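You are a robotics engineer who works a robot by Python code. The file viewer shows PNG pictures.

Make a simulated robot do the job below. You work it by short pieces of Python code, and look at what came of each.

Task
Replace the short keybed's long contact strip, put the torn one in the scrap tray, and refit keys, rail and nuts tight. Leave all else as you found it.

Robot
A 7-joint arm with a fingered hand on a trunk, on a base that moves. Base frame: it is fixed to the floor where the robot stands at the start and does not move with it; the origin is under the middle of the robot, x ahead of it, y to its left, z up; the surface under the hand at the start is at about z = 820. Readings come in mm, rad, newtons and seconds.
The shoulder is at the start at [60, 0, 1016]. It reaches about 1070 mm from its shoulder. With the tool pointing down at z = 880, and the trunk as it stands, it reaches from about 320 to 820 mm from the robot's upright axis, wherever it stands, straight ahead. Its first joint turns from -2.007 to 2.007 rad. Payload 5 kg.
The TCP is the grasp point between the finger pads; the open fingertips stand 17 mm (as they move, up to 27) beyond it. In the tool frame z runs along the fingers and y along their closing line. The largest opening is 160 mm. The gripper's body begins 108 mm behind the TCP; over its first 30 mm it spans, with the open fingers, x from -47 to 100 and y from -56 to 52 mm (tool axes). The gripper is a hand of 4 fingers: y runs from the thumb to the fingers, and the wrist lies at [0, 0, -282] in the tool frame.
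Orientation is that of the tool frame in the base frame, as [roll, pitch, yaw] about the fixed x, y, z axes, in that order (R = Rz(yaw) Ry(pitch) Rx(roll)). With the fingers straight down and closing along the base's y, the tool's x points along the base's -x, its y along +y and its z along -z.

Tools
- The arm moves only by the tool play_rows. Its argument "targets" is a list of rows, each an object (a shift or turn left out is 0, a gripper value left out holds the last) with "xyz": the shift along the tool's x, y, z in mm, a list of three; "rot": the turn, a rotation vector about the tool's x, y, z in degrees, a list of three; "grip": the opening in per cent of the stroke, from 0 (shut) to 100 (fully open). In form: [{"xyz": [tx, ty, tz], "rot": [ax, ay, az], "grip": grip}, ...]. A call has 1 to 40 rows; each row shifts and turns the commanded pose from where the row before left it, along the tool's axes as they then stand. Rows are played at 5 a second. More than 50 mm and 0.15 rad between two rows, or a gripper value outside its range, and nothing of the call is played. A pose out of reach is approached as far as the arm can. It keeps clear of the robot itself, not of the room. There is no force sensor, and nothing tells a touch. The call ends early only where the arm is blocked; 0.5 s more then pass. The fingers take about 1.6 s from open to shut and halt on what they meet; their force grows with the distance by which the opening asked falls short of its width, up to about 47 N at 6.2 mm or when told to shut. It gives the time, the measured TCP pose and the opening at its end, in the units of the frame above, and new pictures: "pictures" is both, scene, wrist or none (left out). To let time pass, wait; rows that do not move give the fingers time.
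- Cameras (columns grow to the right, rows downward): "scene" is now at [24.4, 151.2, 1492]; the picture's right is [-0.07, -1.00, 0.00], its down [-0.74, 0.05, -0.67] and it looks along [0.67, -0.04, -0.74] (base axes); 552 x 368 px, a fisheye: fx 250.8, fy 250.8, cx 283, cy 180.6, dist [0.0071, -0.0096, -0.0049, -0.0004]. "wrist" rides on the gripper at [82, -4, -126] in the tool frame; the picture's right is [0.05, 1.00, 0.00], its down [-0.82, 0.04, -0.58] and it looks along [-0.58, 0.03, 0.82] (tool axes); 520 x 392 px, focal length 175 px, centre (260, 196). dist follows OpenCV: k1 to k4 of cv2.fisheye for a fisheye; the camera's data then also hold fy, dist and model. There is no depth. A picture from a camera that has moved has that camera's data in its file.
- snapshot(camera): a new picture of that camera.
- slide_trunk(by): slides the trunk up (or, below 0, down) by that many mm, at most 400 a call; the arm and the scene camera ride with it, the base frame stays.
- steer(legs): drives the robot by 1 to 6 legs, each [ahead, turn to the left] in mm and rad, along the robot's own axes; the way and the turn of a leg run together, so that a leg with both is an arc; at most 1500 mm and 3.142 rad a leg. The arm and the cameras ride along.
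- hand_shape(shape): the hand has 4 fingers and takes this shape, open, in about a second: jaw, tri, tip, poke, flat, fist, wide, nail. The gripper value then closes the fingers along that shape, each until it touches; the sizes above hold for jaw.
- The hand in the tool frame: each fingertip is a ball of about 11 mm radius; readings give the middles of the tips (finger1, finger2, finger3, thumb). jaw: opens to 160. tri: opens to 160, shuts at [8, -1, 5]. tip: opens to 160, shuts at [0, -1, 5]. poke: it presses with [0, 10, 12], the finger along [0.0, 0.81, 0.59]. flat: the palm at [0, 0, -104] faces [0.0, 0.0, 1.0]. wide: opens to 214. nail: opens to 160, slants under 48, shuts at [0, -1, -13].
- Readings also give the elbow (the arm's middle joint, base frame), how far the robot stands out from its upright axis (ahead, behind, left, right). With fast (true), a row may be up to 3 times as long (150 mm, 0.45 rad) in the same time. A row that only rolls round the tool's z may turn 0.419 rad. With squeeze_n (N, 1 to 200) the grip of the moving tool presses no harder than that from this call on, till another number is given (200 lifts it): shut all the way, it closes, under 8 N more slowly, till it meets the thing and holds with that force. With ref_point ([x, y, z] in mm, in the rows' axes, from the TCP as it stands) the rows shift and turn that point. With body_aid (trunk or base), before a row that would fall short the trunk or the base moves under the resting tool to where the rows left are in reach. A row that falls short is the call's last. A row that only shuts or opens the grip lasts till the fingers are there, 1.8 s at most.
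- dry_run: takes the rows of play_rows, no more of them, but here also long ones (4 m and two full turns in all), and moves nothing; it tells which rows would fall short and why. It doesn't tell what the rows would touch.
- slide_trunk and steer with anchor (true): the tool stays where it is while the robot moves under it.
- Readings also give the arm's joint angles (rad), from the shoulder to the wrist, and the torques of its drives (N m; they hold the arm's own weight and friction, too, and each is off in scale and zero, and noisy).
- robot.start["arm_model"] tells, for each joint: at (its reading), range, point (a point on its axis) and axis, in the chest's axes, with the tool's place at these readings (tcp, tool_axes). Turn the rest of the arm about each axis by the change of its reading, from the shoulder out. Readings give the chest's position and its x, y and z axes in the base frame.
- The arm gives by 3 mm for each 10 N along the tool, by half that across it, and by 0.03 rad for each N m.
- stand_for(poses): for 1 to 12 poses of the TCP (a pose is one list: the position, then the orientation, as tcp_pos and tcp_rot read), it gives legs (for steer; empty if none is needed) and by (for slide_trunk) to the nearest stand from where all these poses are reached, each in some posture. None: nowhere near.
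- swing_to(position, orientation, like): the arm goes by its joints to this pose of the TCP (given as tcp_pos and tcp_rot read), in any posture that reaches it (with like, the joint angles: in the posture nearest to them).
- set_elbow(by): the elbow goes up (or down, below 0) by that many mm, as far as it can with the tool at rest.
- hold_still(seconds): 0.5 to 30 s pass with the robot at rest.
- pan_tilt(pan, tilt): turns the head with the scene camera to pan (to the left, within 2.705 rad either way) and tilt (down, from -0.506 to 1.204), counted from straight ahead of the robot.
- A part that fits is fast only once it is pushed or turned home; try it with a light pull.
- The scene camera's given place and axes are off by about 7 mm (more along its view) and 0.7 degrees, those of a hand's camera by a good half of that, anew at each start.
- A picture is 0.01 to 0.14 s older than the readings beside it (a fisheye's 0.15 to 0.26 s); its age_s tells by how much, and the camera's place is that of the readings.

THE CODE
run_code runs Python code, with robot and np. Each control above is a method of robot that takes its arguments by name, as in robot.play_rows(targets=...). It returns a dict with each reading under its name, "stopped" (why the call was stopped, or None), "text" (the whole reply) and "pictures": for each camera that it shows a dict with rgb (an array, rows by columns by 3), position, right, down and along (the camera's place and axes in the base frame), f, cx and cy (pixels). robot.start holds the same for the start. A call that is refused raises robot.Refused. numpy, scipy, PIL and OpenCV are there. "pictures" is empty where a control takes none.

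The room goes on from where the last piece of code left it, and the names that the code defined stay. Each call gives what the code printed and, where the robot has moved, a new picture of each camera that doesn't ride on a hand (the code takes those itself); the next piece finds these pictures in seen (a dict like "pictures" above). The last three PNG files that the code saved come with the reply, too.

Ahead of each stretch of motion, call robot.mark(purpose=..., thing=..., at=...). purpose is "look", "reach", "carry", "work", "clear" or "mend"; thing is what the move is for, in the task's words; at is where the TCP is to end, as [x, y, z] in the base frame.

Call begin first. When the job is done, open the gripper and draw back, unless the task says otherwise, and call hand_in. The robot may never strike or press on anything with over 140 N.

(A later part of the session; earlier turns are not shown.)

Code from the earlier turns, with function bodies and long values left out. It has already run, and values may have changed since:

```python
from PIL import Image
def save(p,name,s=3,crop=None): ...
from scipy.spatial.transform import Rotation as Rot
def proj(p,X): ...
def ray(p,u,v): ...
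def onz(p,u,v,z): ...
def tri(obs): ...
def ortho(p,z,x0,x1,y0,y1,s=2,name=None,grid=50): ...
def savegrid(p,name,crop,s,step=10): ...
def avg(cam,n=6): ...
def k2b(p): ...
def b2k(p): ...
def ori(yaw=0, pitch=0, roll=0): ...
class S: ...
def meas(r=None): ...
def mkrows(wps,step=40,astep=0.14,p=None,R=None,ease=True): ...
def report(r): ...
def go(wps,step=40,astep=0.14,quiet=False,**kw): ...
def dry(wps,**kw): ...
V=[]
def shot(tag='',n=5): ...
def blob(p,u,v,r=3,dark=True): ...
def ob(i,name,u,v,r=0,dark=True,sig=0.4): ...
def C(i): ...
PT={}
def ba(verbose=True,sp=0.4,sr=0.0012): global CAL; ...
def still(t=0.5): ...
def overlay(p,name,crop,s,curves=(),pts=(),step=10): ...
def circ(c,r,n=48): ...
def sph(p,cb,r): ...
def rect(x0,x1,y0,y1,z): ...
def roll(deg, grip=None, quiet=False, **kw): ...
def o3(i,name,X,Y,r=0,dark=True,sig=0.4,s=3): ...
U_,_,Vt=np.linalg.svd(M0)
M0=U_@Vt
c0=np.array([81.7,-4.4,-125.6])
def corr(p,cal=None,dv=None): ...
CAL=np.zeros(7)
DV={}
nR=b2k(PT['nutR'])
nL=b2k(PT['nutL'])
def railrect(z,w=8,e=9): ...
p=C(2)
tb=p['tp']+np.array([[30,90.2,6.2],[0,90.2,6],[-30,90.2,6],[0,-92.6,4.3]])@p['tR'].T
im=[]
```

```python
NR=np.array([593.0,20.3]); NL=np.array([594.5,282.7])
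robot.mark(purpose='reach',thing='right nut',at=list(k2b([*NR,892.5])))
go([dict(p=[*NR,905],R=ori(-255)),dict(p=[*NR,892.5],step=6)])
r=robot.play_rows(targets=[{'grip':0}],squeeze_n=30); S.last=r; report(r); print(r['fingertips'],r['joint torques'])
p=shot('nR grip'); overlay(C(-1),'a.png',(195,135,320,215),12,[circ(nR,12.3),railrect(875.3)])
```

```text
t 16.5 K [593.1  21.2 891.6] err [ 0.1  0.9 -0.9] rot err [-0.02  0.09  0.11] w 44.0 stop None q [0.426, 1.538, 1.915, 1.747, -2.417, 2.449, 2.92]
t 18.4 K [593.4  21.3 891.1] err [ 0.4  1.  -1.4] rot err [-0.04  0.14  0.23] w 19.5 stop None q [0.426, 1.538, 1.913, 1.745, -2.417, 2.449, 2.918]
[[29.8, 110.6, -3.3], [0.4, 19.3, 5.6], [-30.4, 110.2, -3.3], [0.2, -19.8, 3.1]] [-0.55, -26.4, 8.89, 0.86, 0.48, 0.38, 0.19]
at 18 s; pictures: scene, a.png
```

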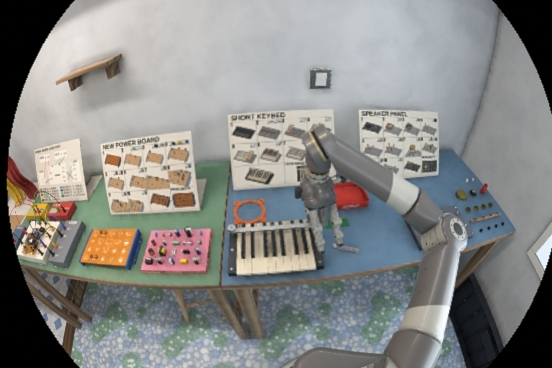

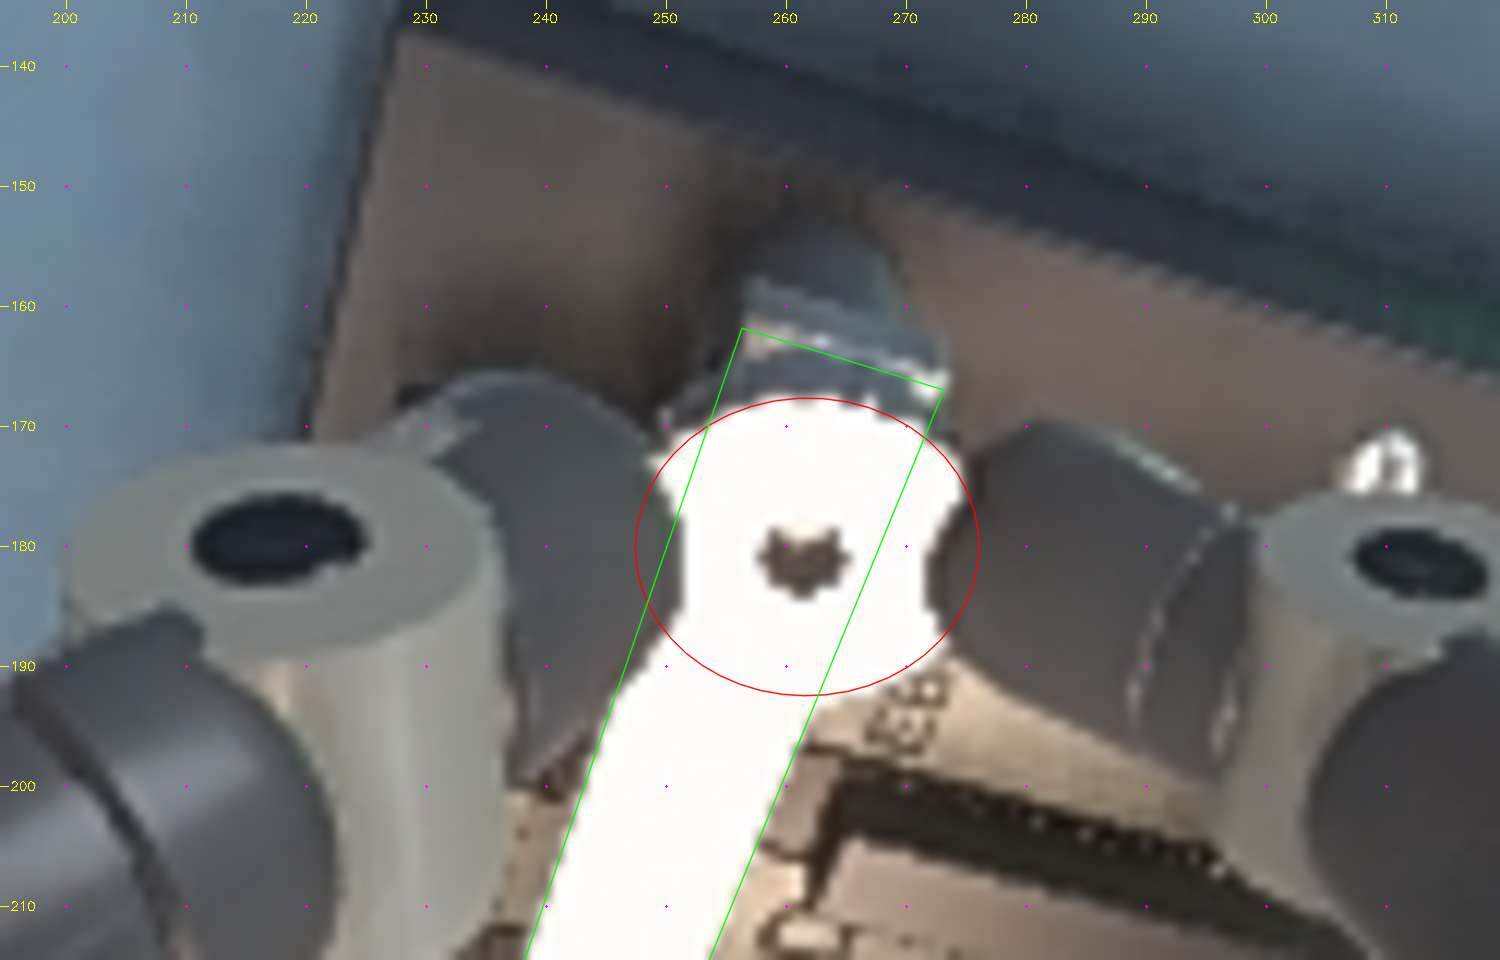

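```python
ob(6,'nutR',261.4,180.4,sig=0.6)
robot.mark(purpose='work',thing='right nut',at=list(k2b([*NR,892.5])))
r=roll(330); print(r['fingertips'],r['joint torques'])
p=shot('nR t1'); overlay(C(-1),'a.png',(195,135,320,215),12,[circ(nR,12.3),railrect(875.3)]); save(p,'b.png',2)
```

```text
t 21.9 K [588.8   5.2 897.1] err [ -4.2 -15.1   4.6] rot err [-0.86  0.33 -0.48] w 9.7 stop None q [0.517, 1.117, 1.583, 1.751, -1.71, 1.845, -2.588]
[[30.1, 94.5, 4.8], [0.0, 10.5, 4.7], [-30.5, 95.1, 4.5], [-0.1, -9.6, 0.2]] [-13.8, -16.32, 14.22, -1.09, 5.04, -6.09, 0.24]
at 22 s; pictures: scene, a.png, b.png
```

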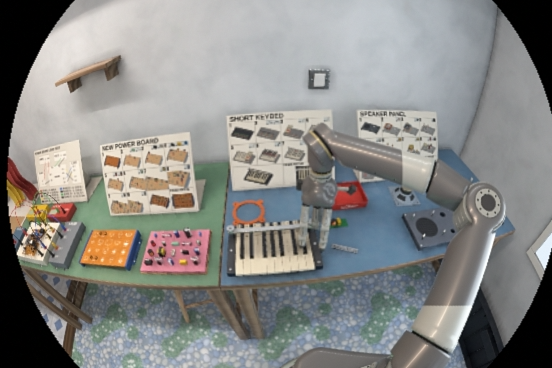

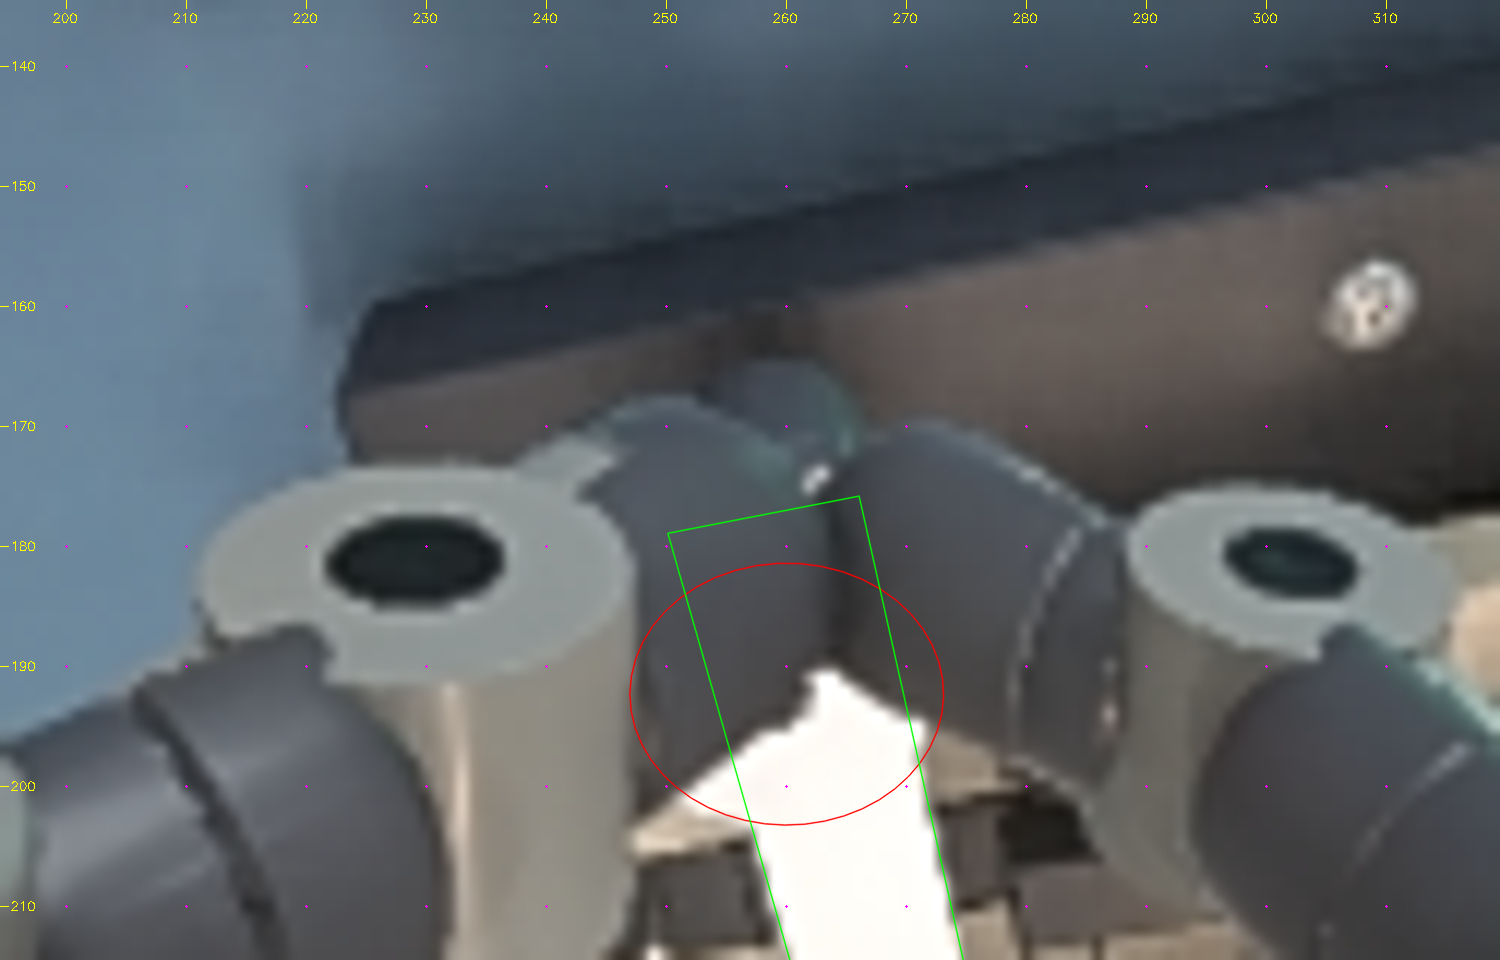

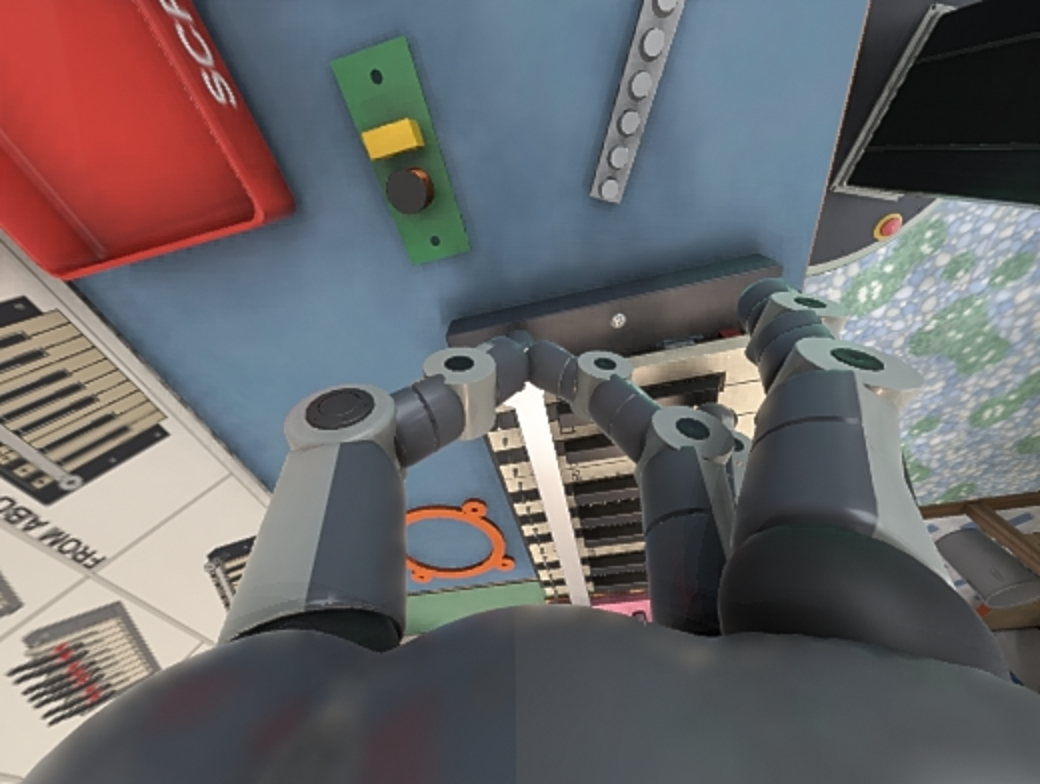

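```python
robot.mark(purpose='mend',thing='right nut',at=list(k2b([*NR,897])))
r=go([dict(p=[590,9,897],g=28)]); print(r['fingertips'],r['joint torques'])
r=robot.play_rows(targets=[{'grip':28}]); S.last=r; report(r)
r=go([dict(p=[*NR,897])]); print(r['fingertips'],r['joint torques'])
p=shot('nR t1 open'); overlay(C(-1),'a.png',(195,135,320,215),12,[circ(nR,12.3),railrect(875.3)]); save(p,'b.png',3)
```

```text
t 22.6 K [590.4  10.7 898.1] err [0.4 1.7 1.1] rot err [-0.31 -0.07  0.32] w 30.5 stop None q [0.532, 1.115, 1.593, 1.759, -1.698, 1.827, -2.594]
[[30.2, 114.9, -6.7], [1.3, 22.9, 4.7], [-30.2, 114.8, -6.8], [0.1, -24.2, 3.3]] [-0.41, -22.22, 7.89, -2.85, 0.02, 0.01, 0.2]
t 23.4 K [589.   10.  896.3] err [-1.   1.  -0.7] rot err [-0.12 -0.   -0.08] w 45.4 stop None q [0.531, 1.117, 1.592, 1.758, -1.696, 1.827, -2.592]
t 24.0 K [593.4  19.8 896.3] err [ 0.4 -0.5 -0.7] rot err [-0.2   0.15 -0.08] w 45.3 stop None q [0.503, 1.115, 1.581, 1.742, -1.693, 1.824, -2.581]
[[30.3, 125.3, -14.9], [-0.3, 33.4, 5.9], [-30.0, 125.7, -15.5], [-0.2, -35.4, 4.0]] [-0.6, -22.42, 8.66, -2.44, 0.1, -0.16, 0.23]
at 24 s; pictures: scene, a.png, b.png
```

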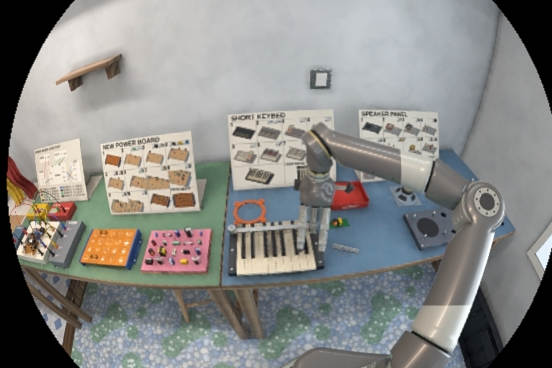

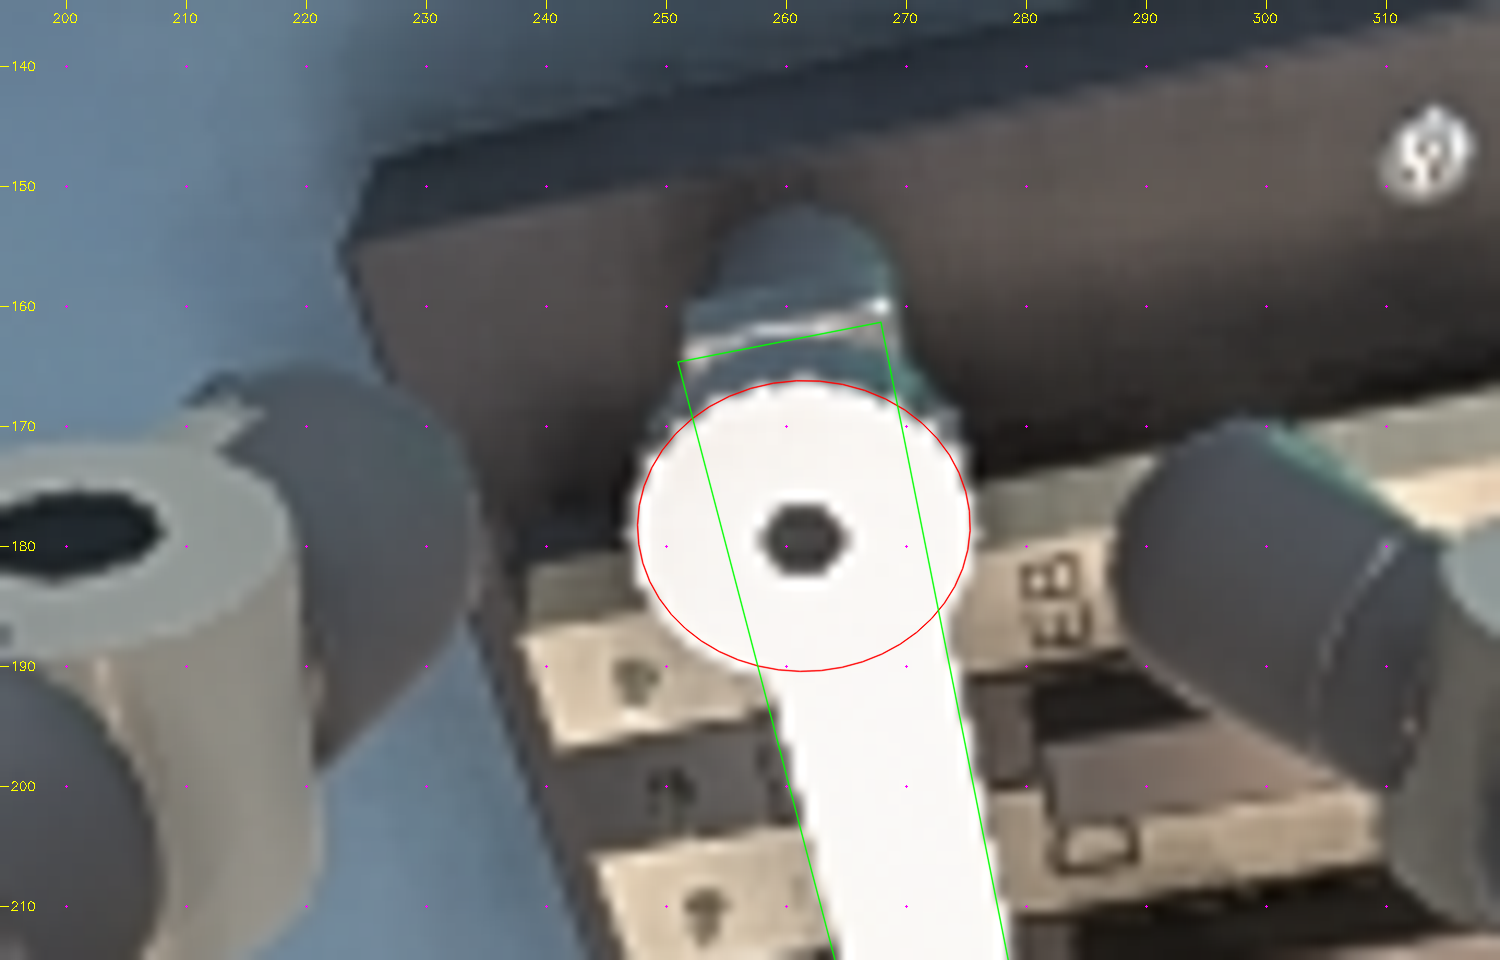

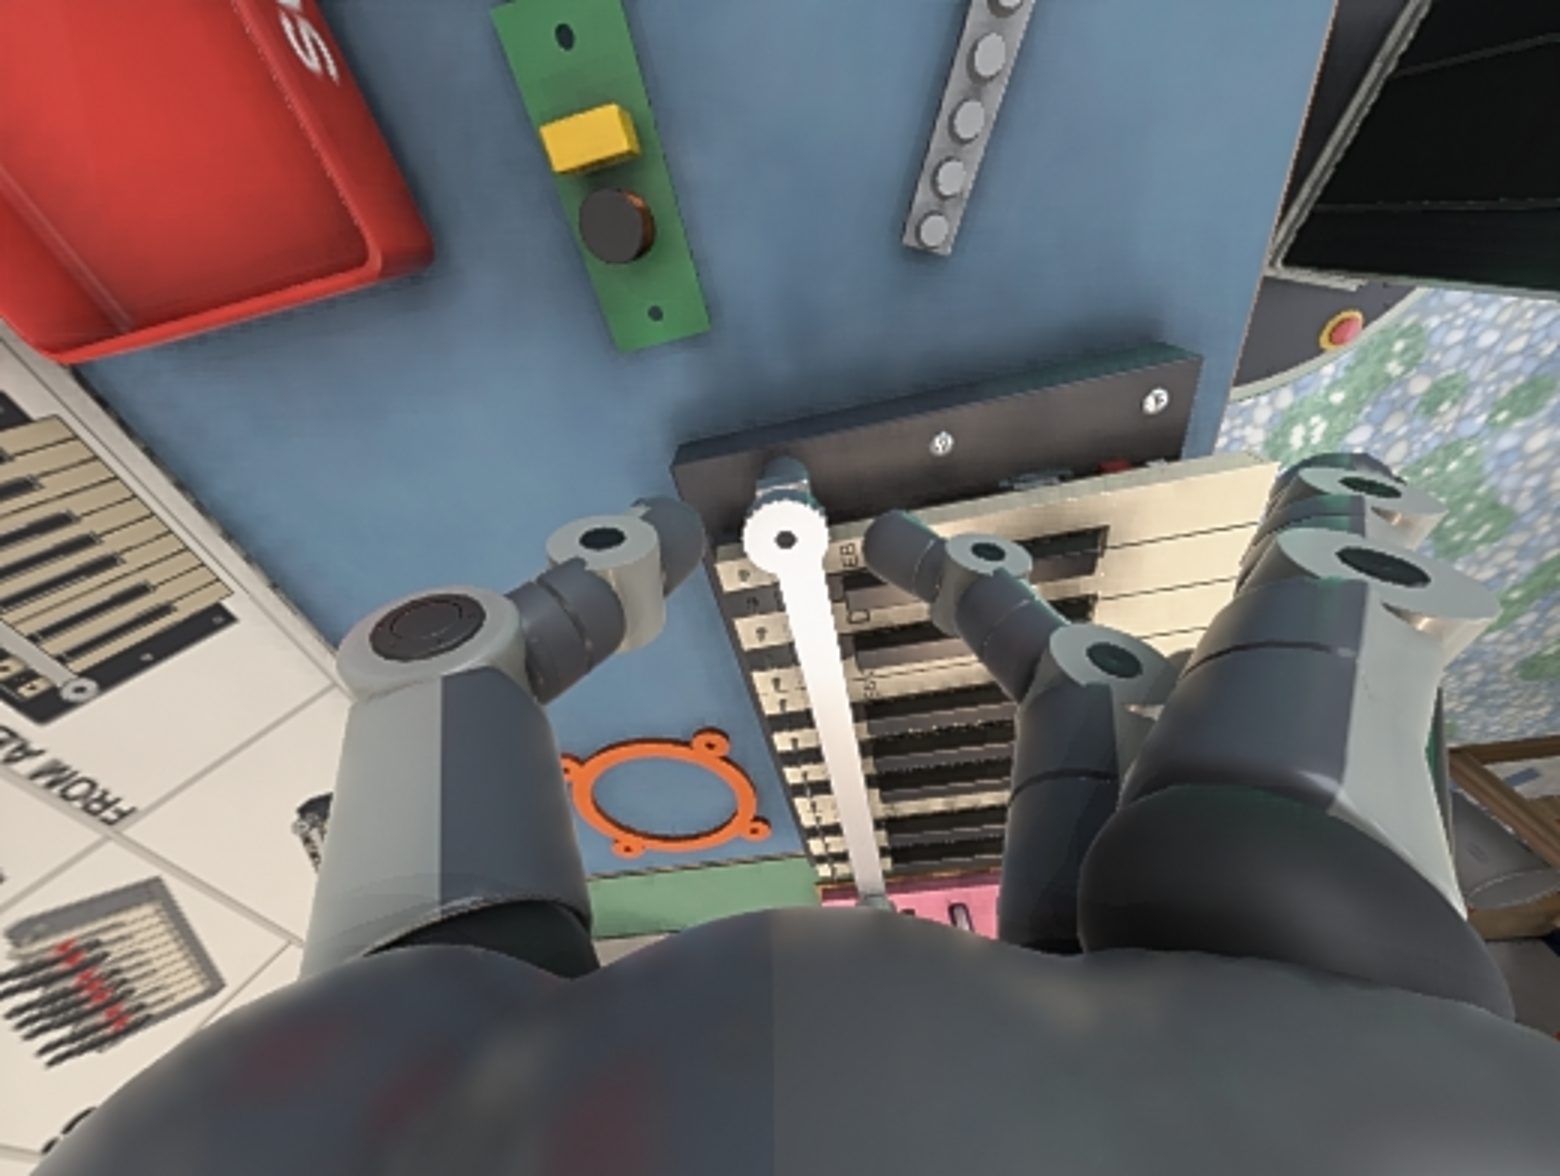

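```python
i=len(V)-1; print(i,[v['tag'] for v in V])
o3(i,'scrMR',941,443); o3(i,'scrFR',1156,401); o3(i,'g1',656,313,3); o3(i,'g2',564,37,4); o3(i,'r1',711,745,2); o3(i,'r2',759,831,2); o3(i,'r3',627,848,2)
ob(6,'scrMR',310,173.8,sig=0.8)
ba(verbose=['nutR','nutL','scrMR','g1','r1'],sp=0.5,sr=0.002)
def onaxis(p,u,v,xy):
    # height at which the ray passes closest to a vertical axis at K xy
    d=b2k(ray(p,u,v)); o=b2k(p['position']); t=((np.array(xy)-o[:2])@d[:2])/(d[:2]@d[:2]); return o+t*d
u,v=blob(V[i],261.3,179.5,5); print(u,v,onaxis(C(i),u,v,b2k(PT['nutR'])[:2]))
savegrid(V[4],'a.png',(100,0,310,160),7); savegrid(V[i],'b.png',(220,140,440,260),7)
```

```text
8 ['start', 'mid', 'sheet2', 'nutR_hover', 'nR-100', 'nR-200', 'nR grip', 'nR t1', 'nR t1 open']
cal [-4.52  0.1  -2.85] [-0.16 -0.2   0.07] 0.0015 sd [0.69 0.44 1.46] [0.12 0.1  0.11] cost 14.9 49
g1 [625.  -39.2 827.2] [0.5 0.5 2.4] [(5, (0.2, 0.2)), (1, (0.3, 0.1)), (8, (-0.2, -0.0))]
nutL [594.5 282.6 888.3] [0.6 0.8 1.8] [(0, (0.2, -0.3)), (1, (-0.4, 0.1)), (3, (0.0, -0.1)), (5, (-0.1, 0.1))]
nutR [593.   20.4 889.4] [0.3 0.3 1.9] [(1, (-0.2, 0.2)), (3, (-0.1, -0.3)), (4, (-0.0, -0.1)), (5, (-0.1, -0.2)), (6, (0.1, 0.3))]
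r1 [672.  182.  826.7] [0.5 0.7 2.1] [(0, (-0.1, -0.1)), (1, (-0.0, 0.0)), (3, (0.1, 0.0)), (5, (-0.1, -0.0)), (8, (0.1, -0.1))]
scrMR [536.6  18.4 846.4] [0.4 0.4 2.1] [(1, (0.2, 0.3)), (3, (0.2, 0.2)), (4, (-0.1, 0.1)), (5, (0.2, 0.0)), (8, (0.4, -0.1)), (6, (-0.1, -0.6))]
261.4922156135216 179.4938936848582 [593.02  20.38 889.74]
at 24 s; pictures: a.png, b.png
```

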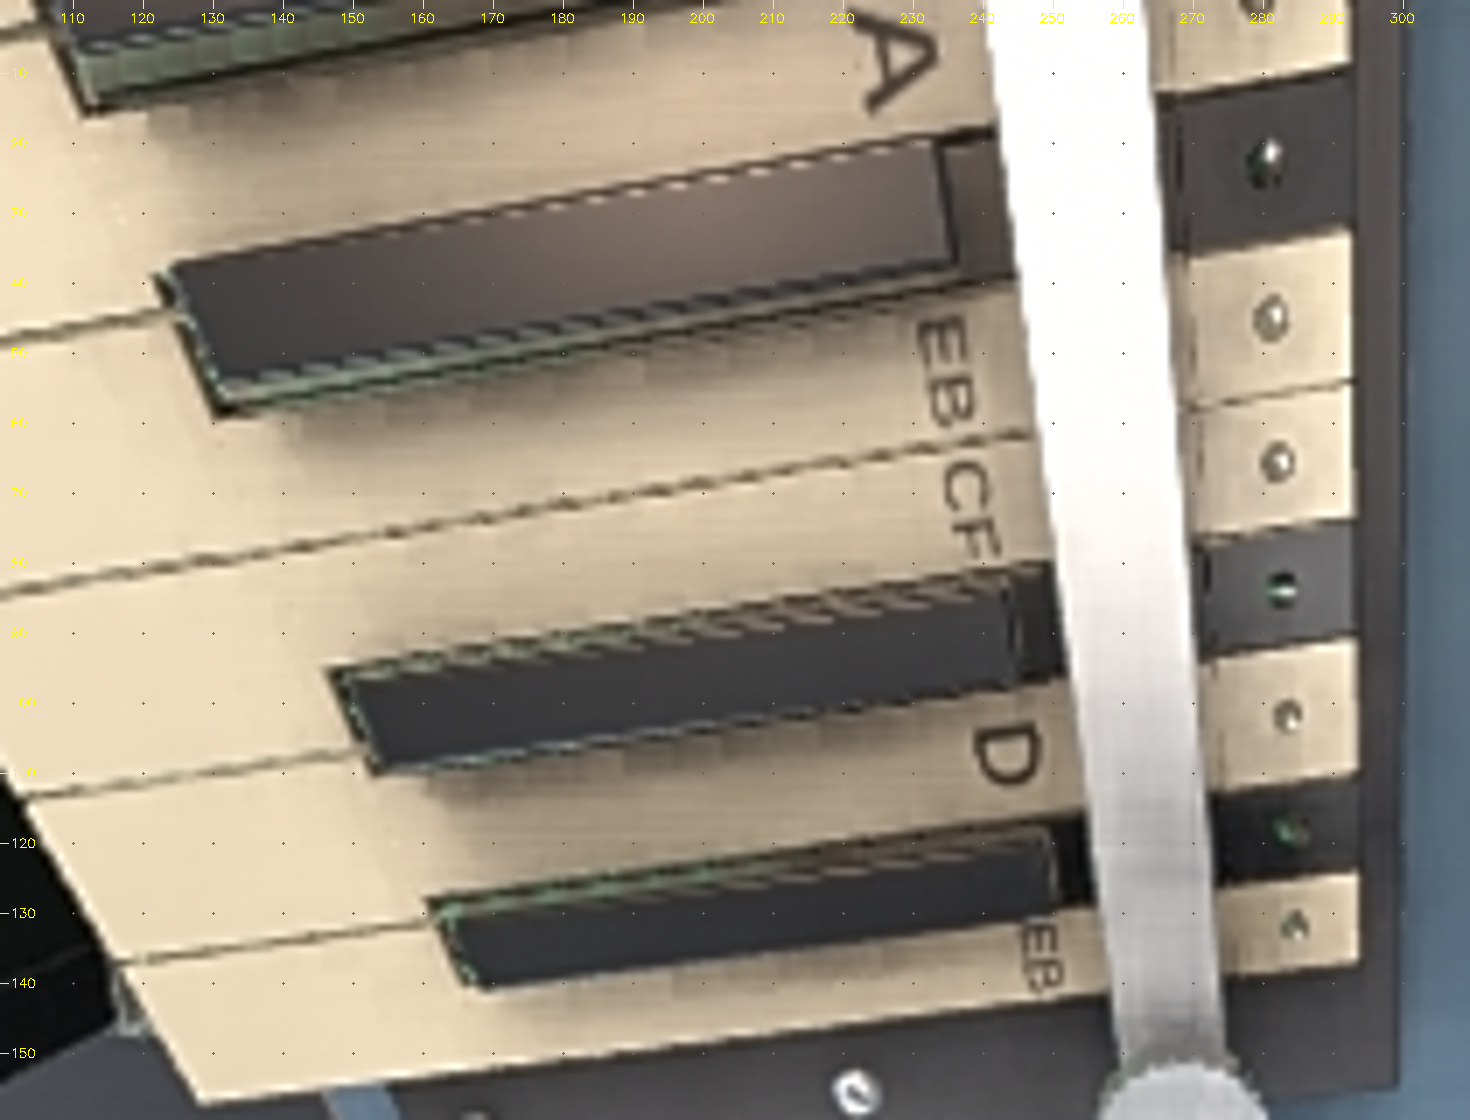

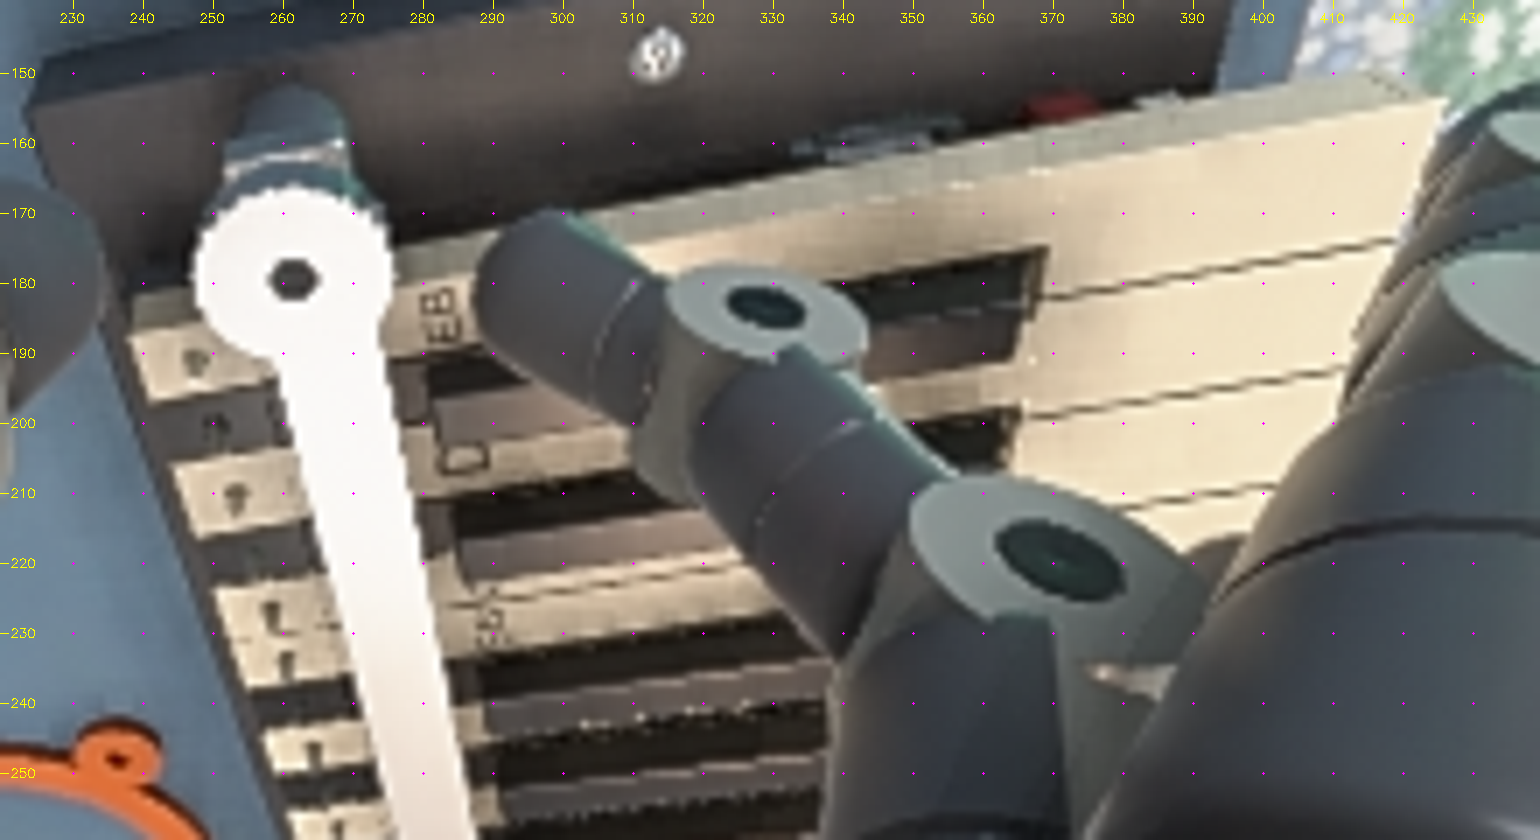

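```python
def T(*obs):
    X,res=tri([(C(i),u,v) for i,u,v in obs]); print(b2k(X).round(1),[tuple(r_.tolist()) for r_ in res]); return b2k(X)
print('E front right'); T((4,127.8,157.2),(8,425.5,153.6))
print('E rear right'); T((4,293.5,137.2),(8,238,187.4))
print('DE gap end'); T((4,161.5,131),(8,367,182.3),(3,318.3,43.7))
print('D# top front R'); T((4,168,141),(8,365.6,185))
print('D# top front L'); T((4,164.5,132),(8,364.3,190.8))
print('D# top rear R'); T((4,250.5,129),(8,281.3,197))
print('D# top rear L'); T((4,249.3,121.5),(8,282.5,203.3))
print('pin E'); T((4,284.5,131.7),(8,247.5,191.3),(5,231,138.5),(3,279,179.3))
print('base corner rear right'); T((4,299.2,154.8),(8,223.5,155.5),(5,259.3,104.6))
savegrid(V[6],'a.png',(200,130,440,290),6); savegrid(V[3],'b.png',(270,30,520,200),6)
```

```text
E front right
[438.   38.5 867.2] [(0.5, -0.2), (0.7, 0.0)]
E rear right
[622.   36.8 867.9] [(-0.1, -0.0), (-0.1, 0.0)]
DE gap end
[487.3  60.8 866.2] [(-0.0, -0.5), (0.5, 0.2), (-0.8, 0.4)]
D# top front R
[496.8  53.1 880.1] [(-0.3, 0.1), (-0.3, -0.0)]
D# top front L
[496.2  61.4 878.2] [(-0.3, 0.1), (-0.3, -0.0)]
D# top rear R
[579.1  52.9 876.2] [(-0.4, 0.0), (-0.4, 0.0)]
D# top rear L
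[579.1  60.1 877.8] [(-0.6, 0.0), (-0.5, 0.0)]
pin E
[613.1  43.5 868.1] [(0.2, 0.1), (0.0, -0.1), (-0.1, 0.1), (0.1, -0.1)]
base corner rear right
[631.8   6.8 846.1] [(-0.1, 0.2), (-0.2, -0.3), (-0.5, 0.2)]
at 24 s; pictures: a.png, b.png
```

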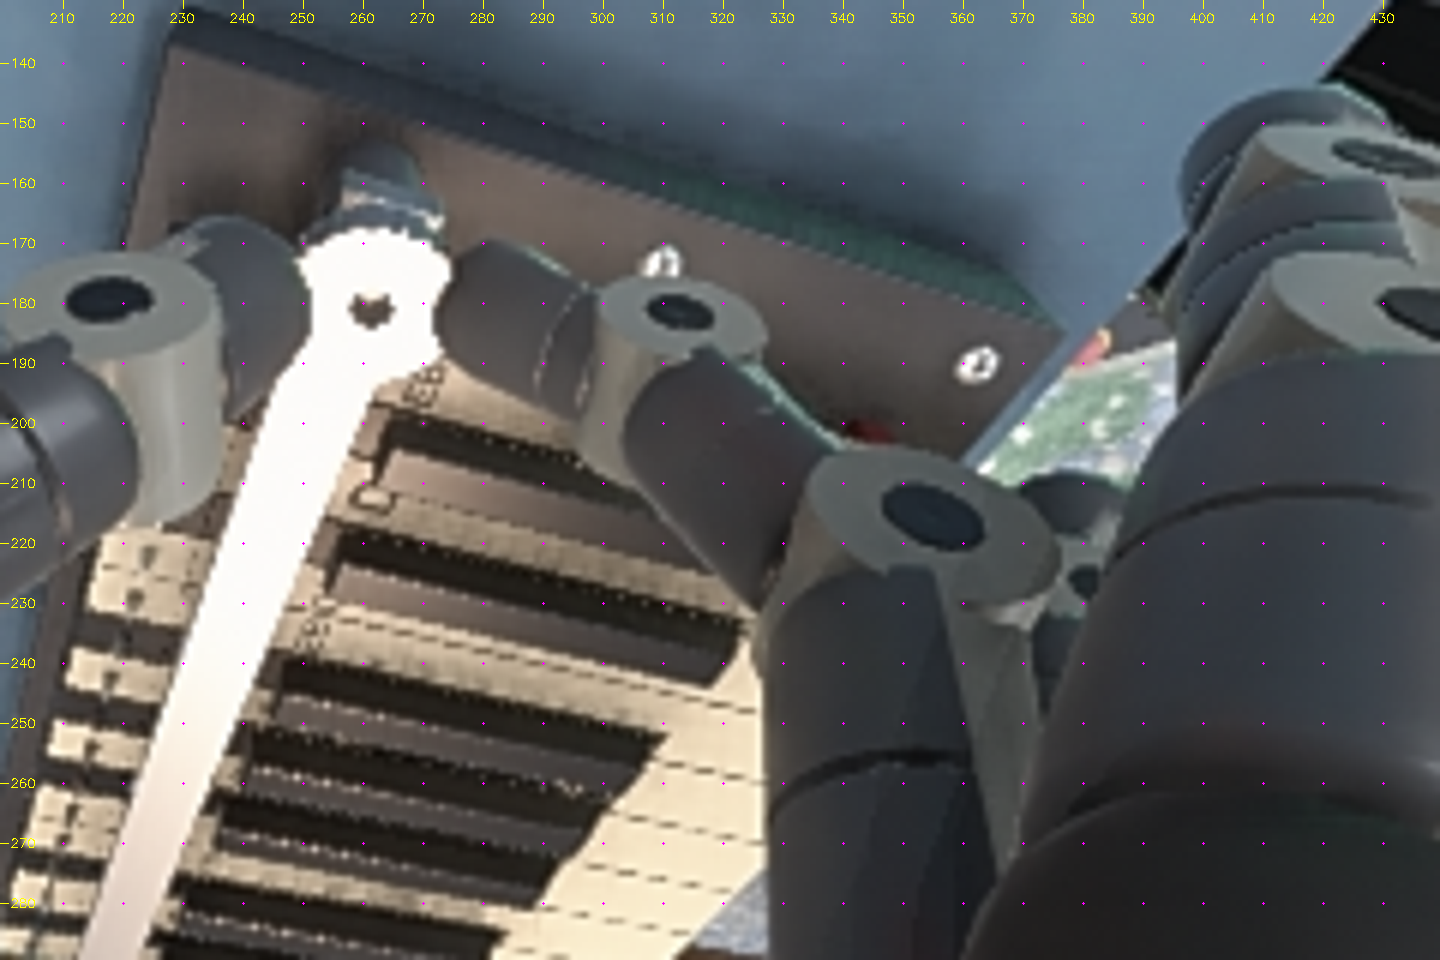

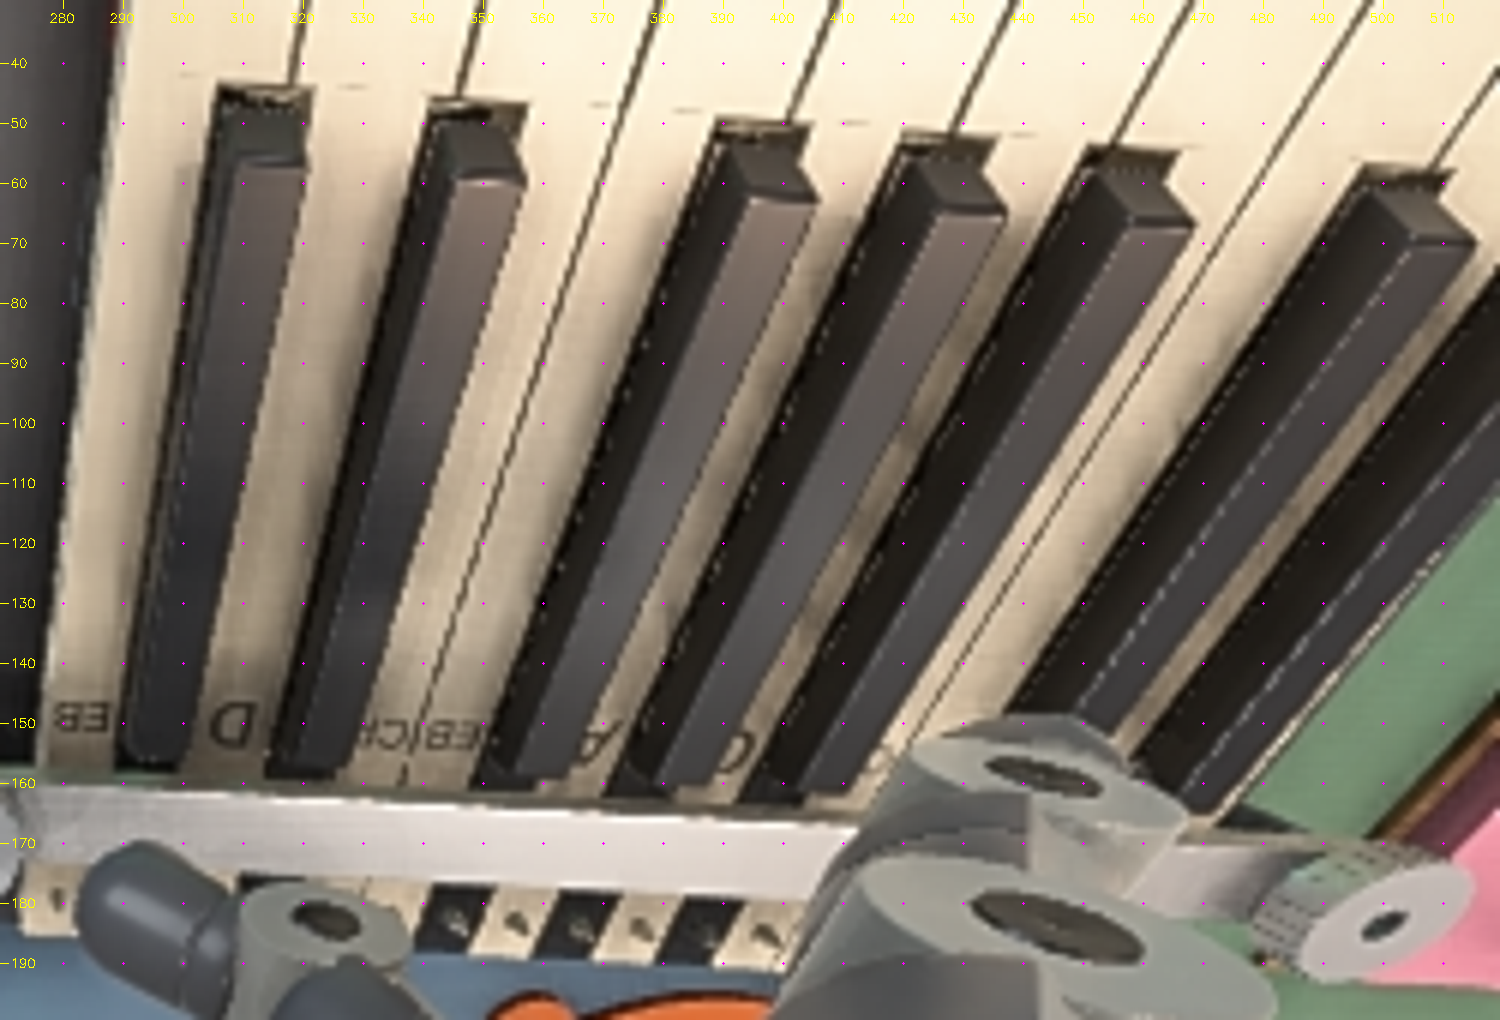

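```python
def roll(deg,grip=None,quiet=False,rate=23.5,**kw):
    n=int(np.ceil(abs(deg)/rate)); w=np.ones(n)
    if n>=4: n+=1; w=np.ones(n); w[0]=w[-1]=0.5
    rows=[{'rot':[0,0,float(-deg*a/w.sum())]} for a in w]
    if grip is not None: rows[0]['grip']=grip
    r=robot.play_rows(targets=rows,**kw); S.last=r
    S.R=S.R@Rot.from_euler('z',-deg,degrees=True).as_matrix()
    if r['stopped']: print('STOPPED',r['text']); S.p,S.R=meas(r)
    if not quiet: report(r)
    return r
def grip(g,n=None,quiet=False):
    r=robot.play_rows(targets=[{'grip':g}],**({'squeeze_n':n} if n else {})); S.last=r
    if not quiet: report(r); print('   tips',r['fingertips'][1],r['fingertips'][3],'tq',r['joint torques'])
    return r
robot.mark(purpose='work',thing='right nut',at=list(k2b([*NR,893])))
roll(-305); go([dict(p=[*NR,893.5])])
p=shot('nR w2'); i=len(V)-1; u,v=blob(p,261.3,180,5); print(u,v,onaxis(C(i),u,v,NR))
overlay(C(-1),'a.png',(215,140,305,210),12,[circ(nR,12.3),railrect(875.3)])
grip(0,11)
r=roll(110,rate=14); print(r['fingertips'],r['joint torques'])
p=shot('nR t2a'); overlay(C(-1),'b.png',(215,140,305,210),12,[circ(nR,12.3),railrect(875.3)])
```

```text
t 27.3 K [592.9  19.3 897.3] err [-0.1 -1.   0.3] rot err [ 0.1  -0.11 -0.08] w 45.2 stop None q [0.443, 1.496, 1.887, 1.751, -2.328, 2.375, 2.538]
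t 28.0 K [592.6  19.3 891.8] err [-0.4 -1.  -1.7] rot err [ 0.11  0.05 -0.08] w 45.2 stop None q [0.443, 1.503, 1.881, 1.754, -2.33, 2.368, 2.541]
260.2183804129227 180.09490950017528 [592.71  20.04 887.04]
t 29.9 K [593.1  19.5 891.6] err [ 0.1 -0.8 -1.9] rot err [ 0.1  -0.11 -0.08] w 20.1 stop None q [0.443, 1.503, 1.881, 1.754, -2.332, 2.368, 2.541]
   tips [0.2, 20.4, 5.5] [-0.1, -21.7, 3.7] tq [-0.4, -25.67, 9.25, 0.65, 0.22, 0.27, 0.17]
t 32.1 K [593.   19.3 891.8] err [ 0.  -1.  -1.7] rot err [-0.12 -0.1   0.33] w 20.1 stop None q [0.487, 1.316, 1.733, 1.754, -1.993, 2.07, 0.764]
[[30.0, 98.3, 4.4], [0.2, 20.4, 5.5], [-29.4, 97.9, 3.9], [-0.1, -21.7, 3.7]] [-0.78, -24.37, 9.35, -1.33, 0.29, -0.13, 0.22]
at 32 s; pictures: scene, a.png, b.png
```

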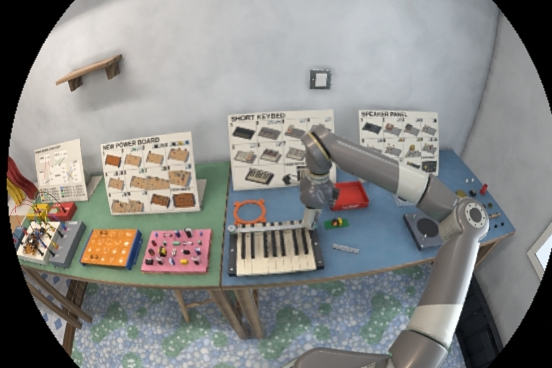

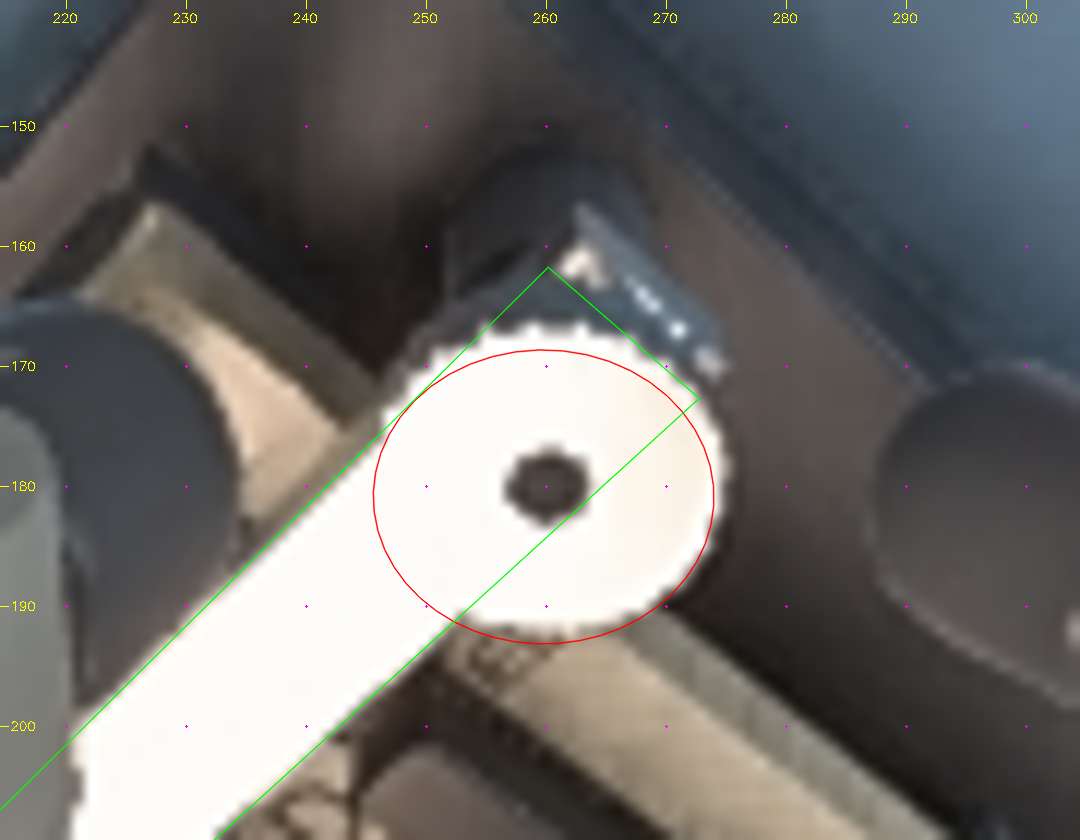

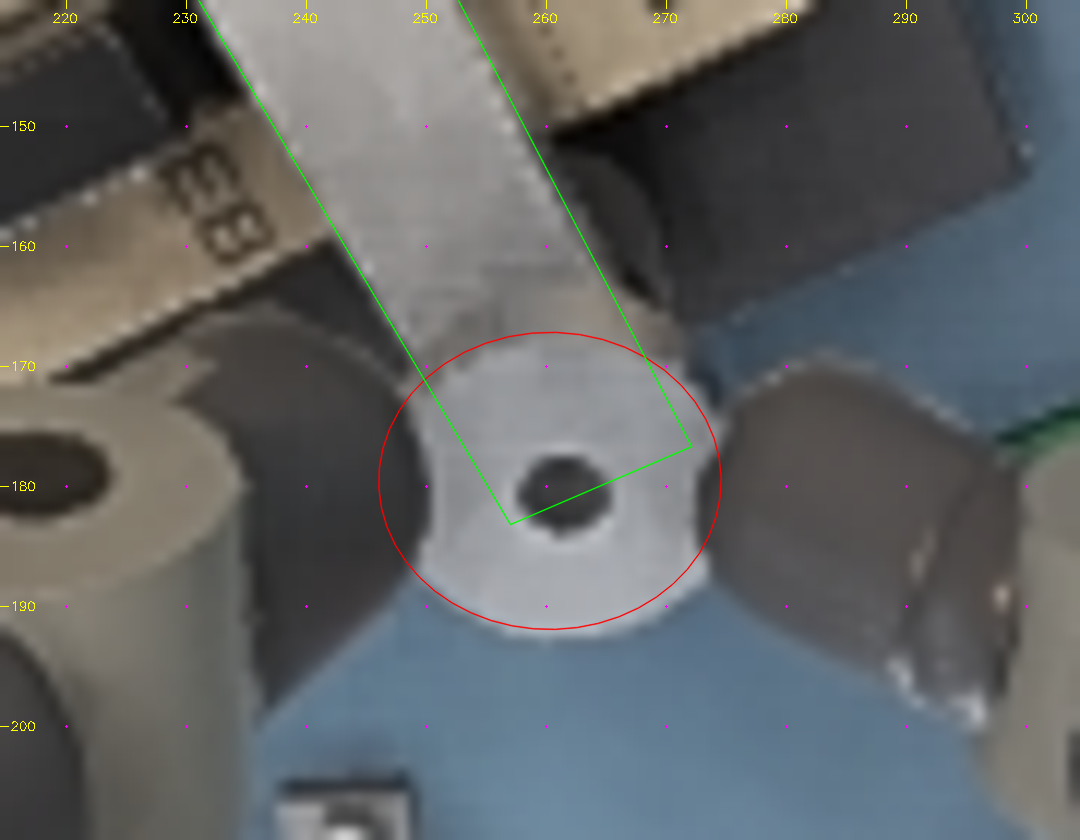

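```python
r=roll(80,grip=9.5,rate=14); print(r['fingertips'],r['joint torques'])
p=shot('nR t2b'); overlay(C(-1),'b.png',(215,140,305,210),12,[circ(nR,12.3),railrect(875.3)])
```

```text
t 33.8 K [592.8  20.2 893.2] err [-0.2 -0.1 -0.3] rot err [-0.05 -0.11  0.2 ] w 20.0 stop None q [0.501, 1.216, 1.66, 1.749, -1.838, 1.939, -0.593]
[[30.0, 98.3, 4.4], [0.2, 20.4, 5.5], [-29.4, 97.9, 3.9], [-0.2, -20.7, 4.1]] [-0.95, -23.59, 8.79, -1.76, 0.17, -0.28, 0.21]
at 34 s; pictures: scene, b.png
```

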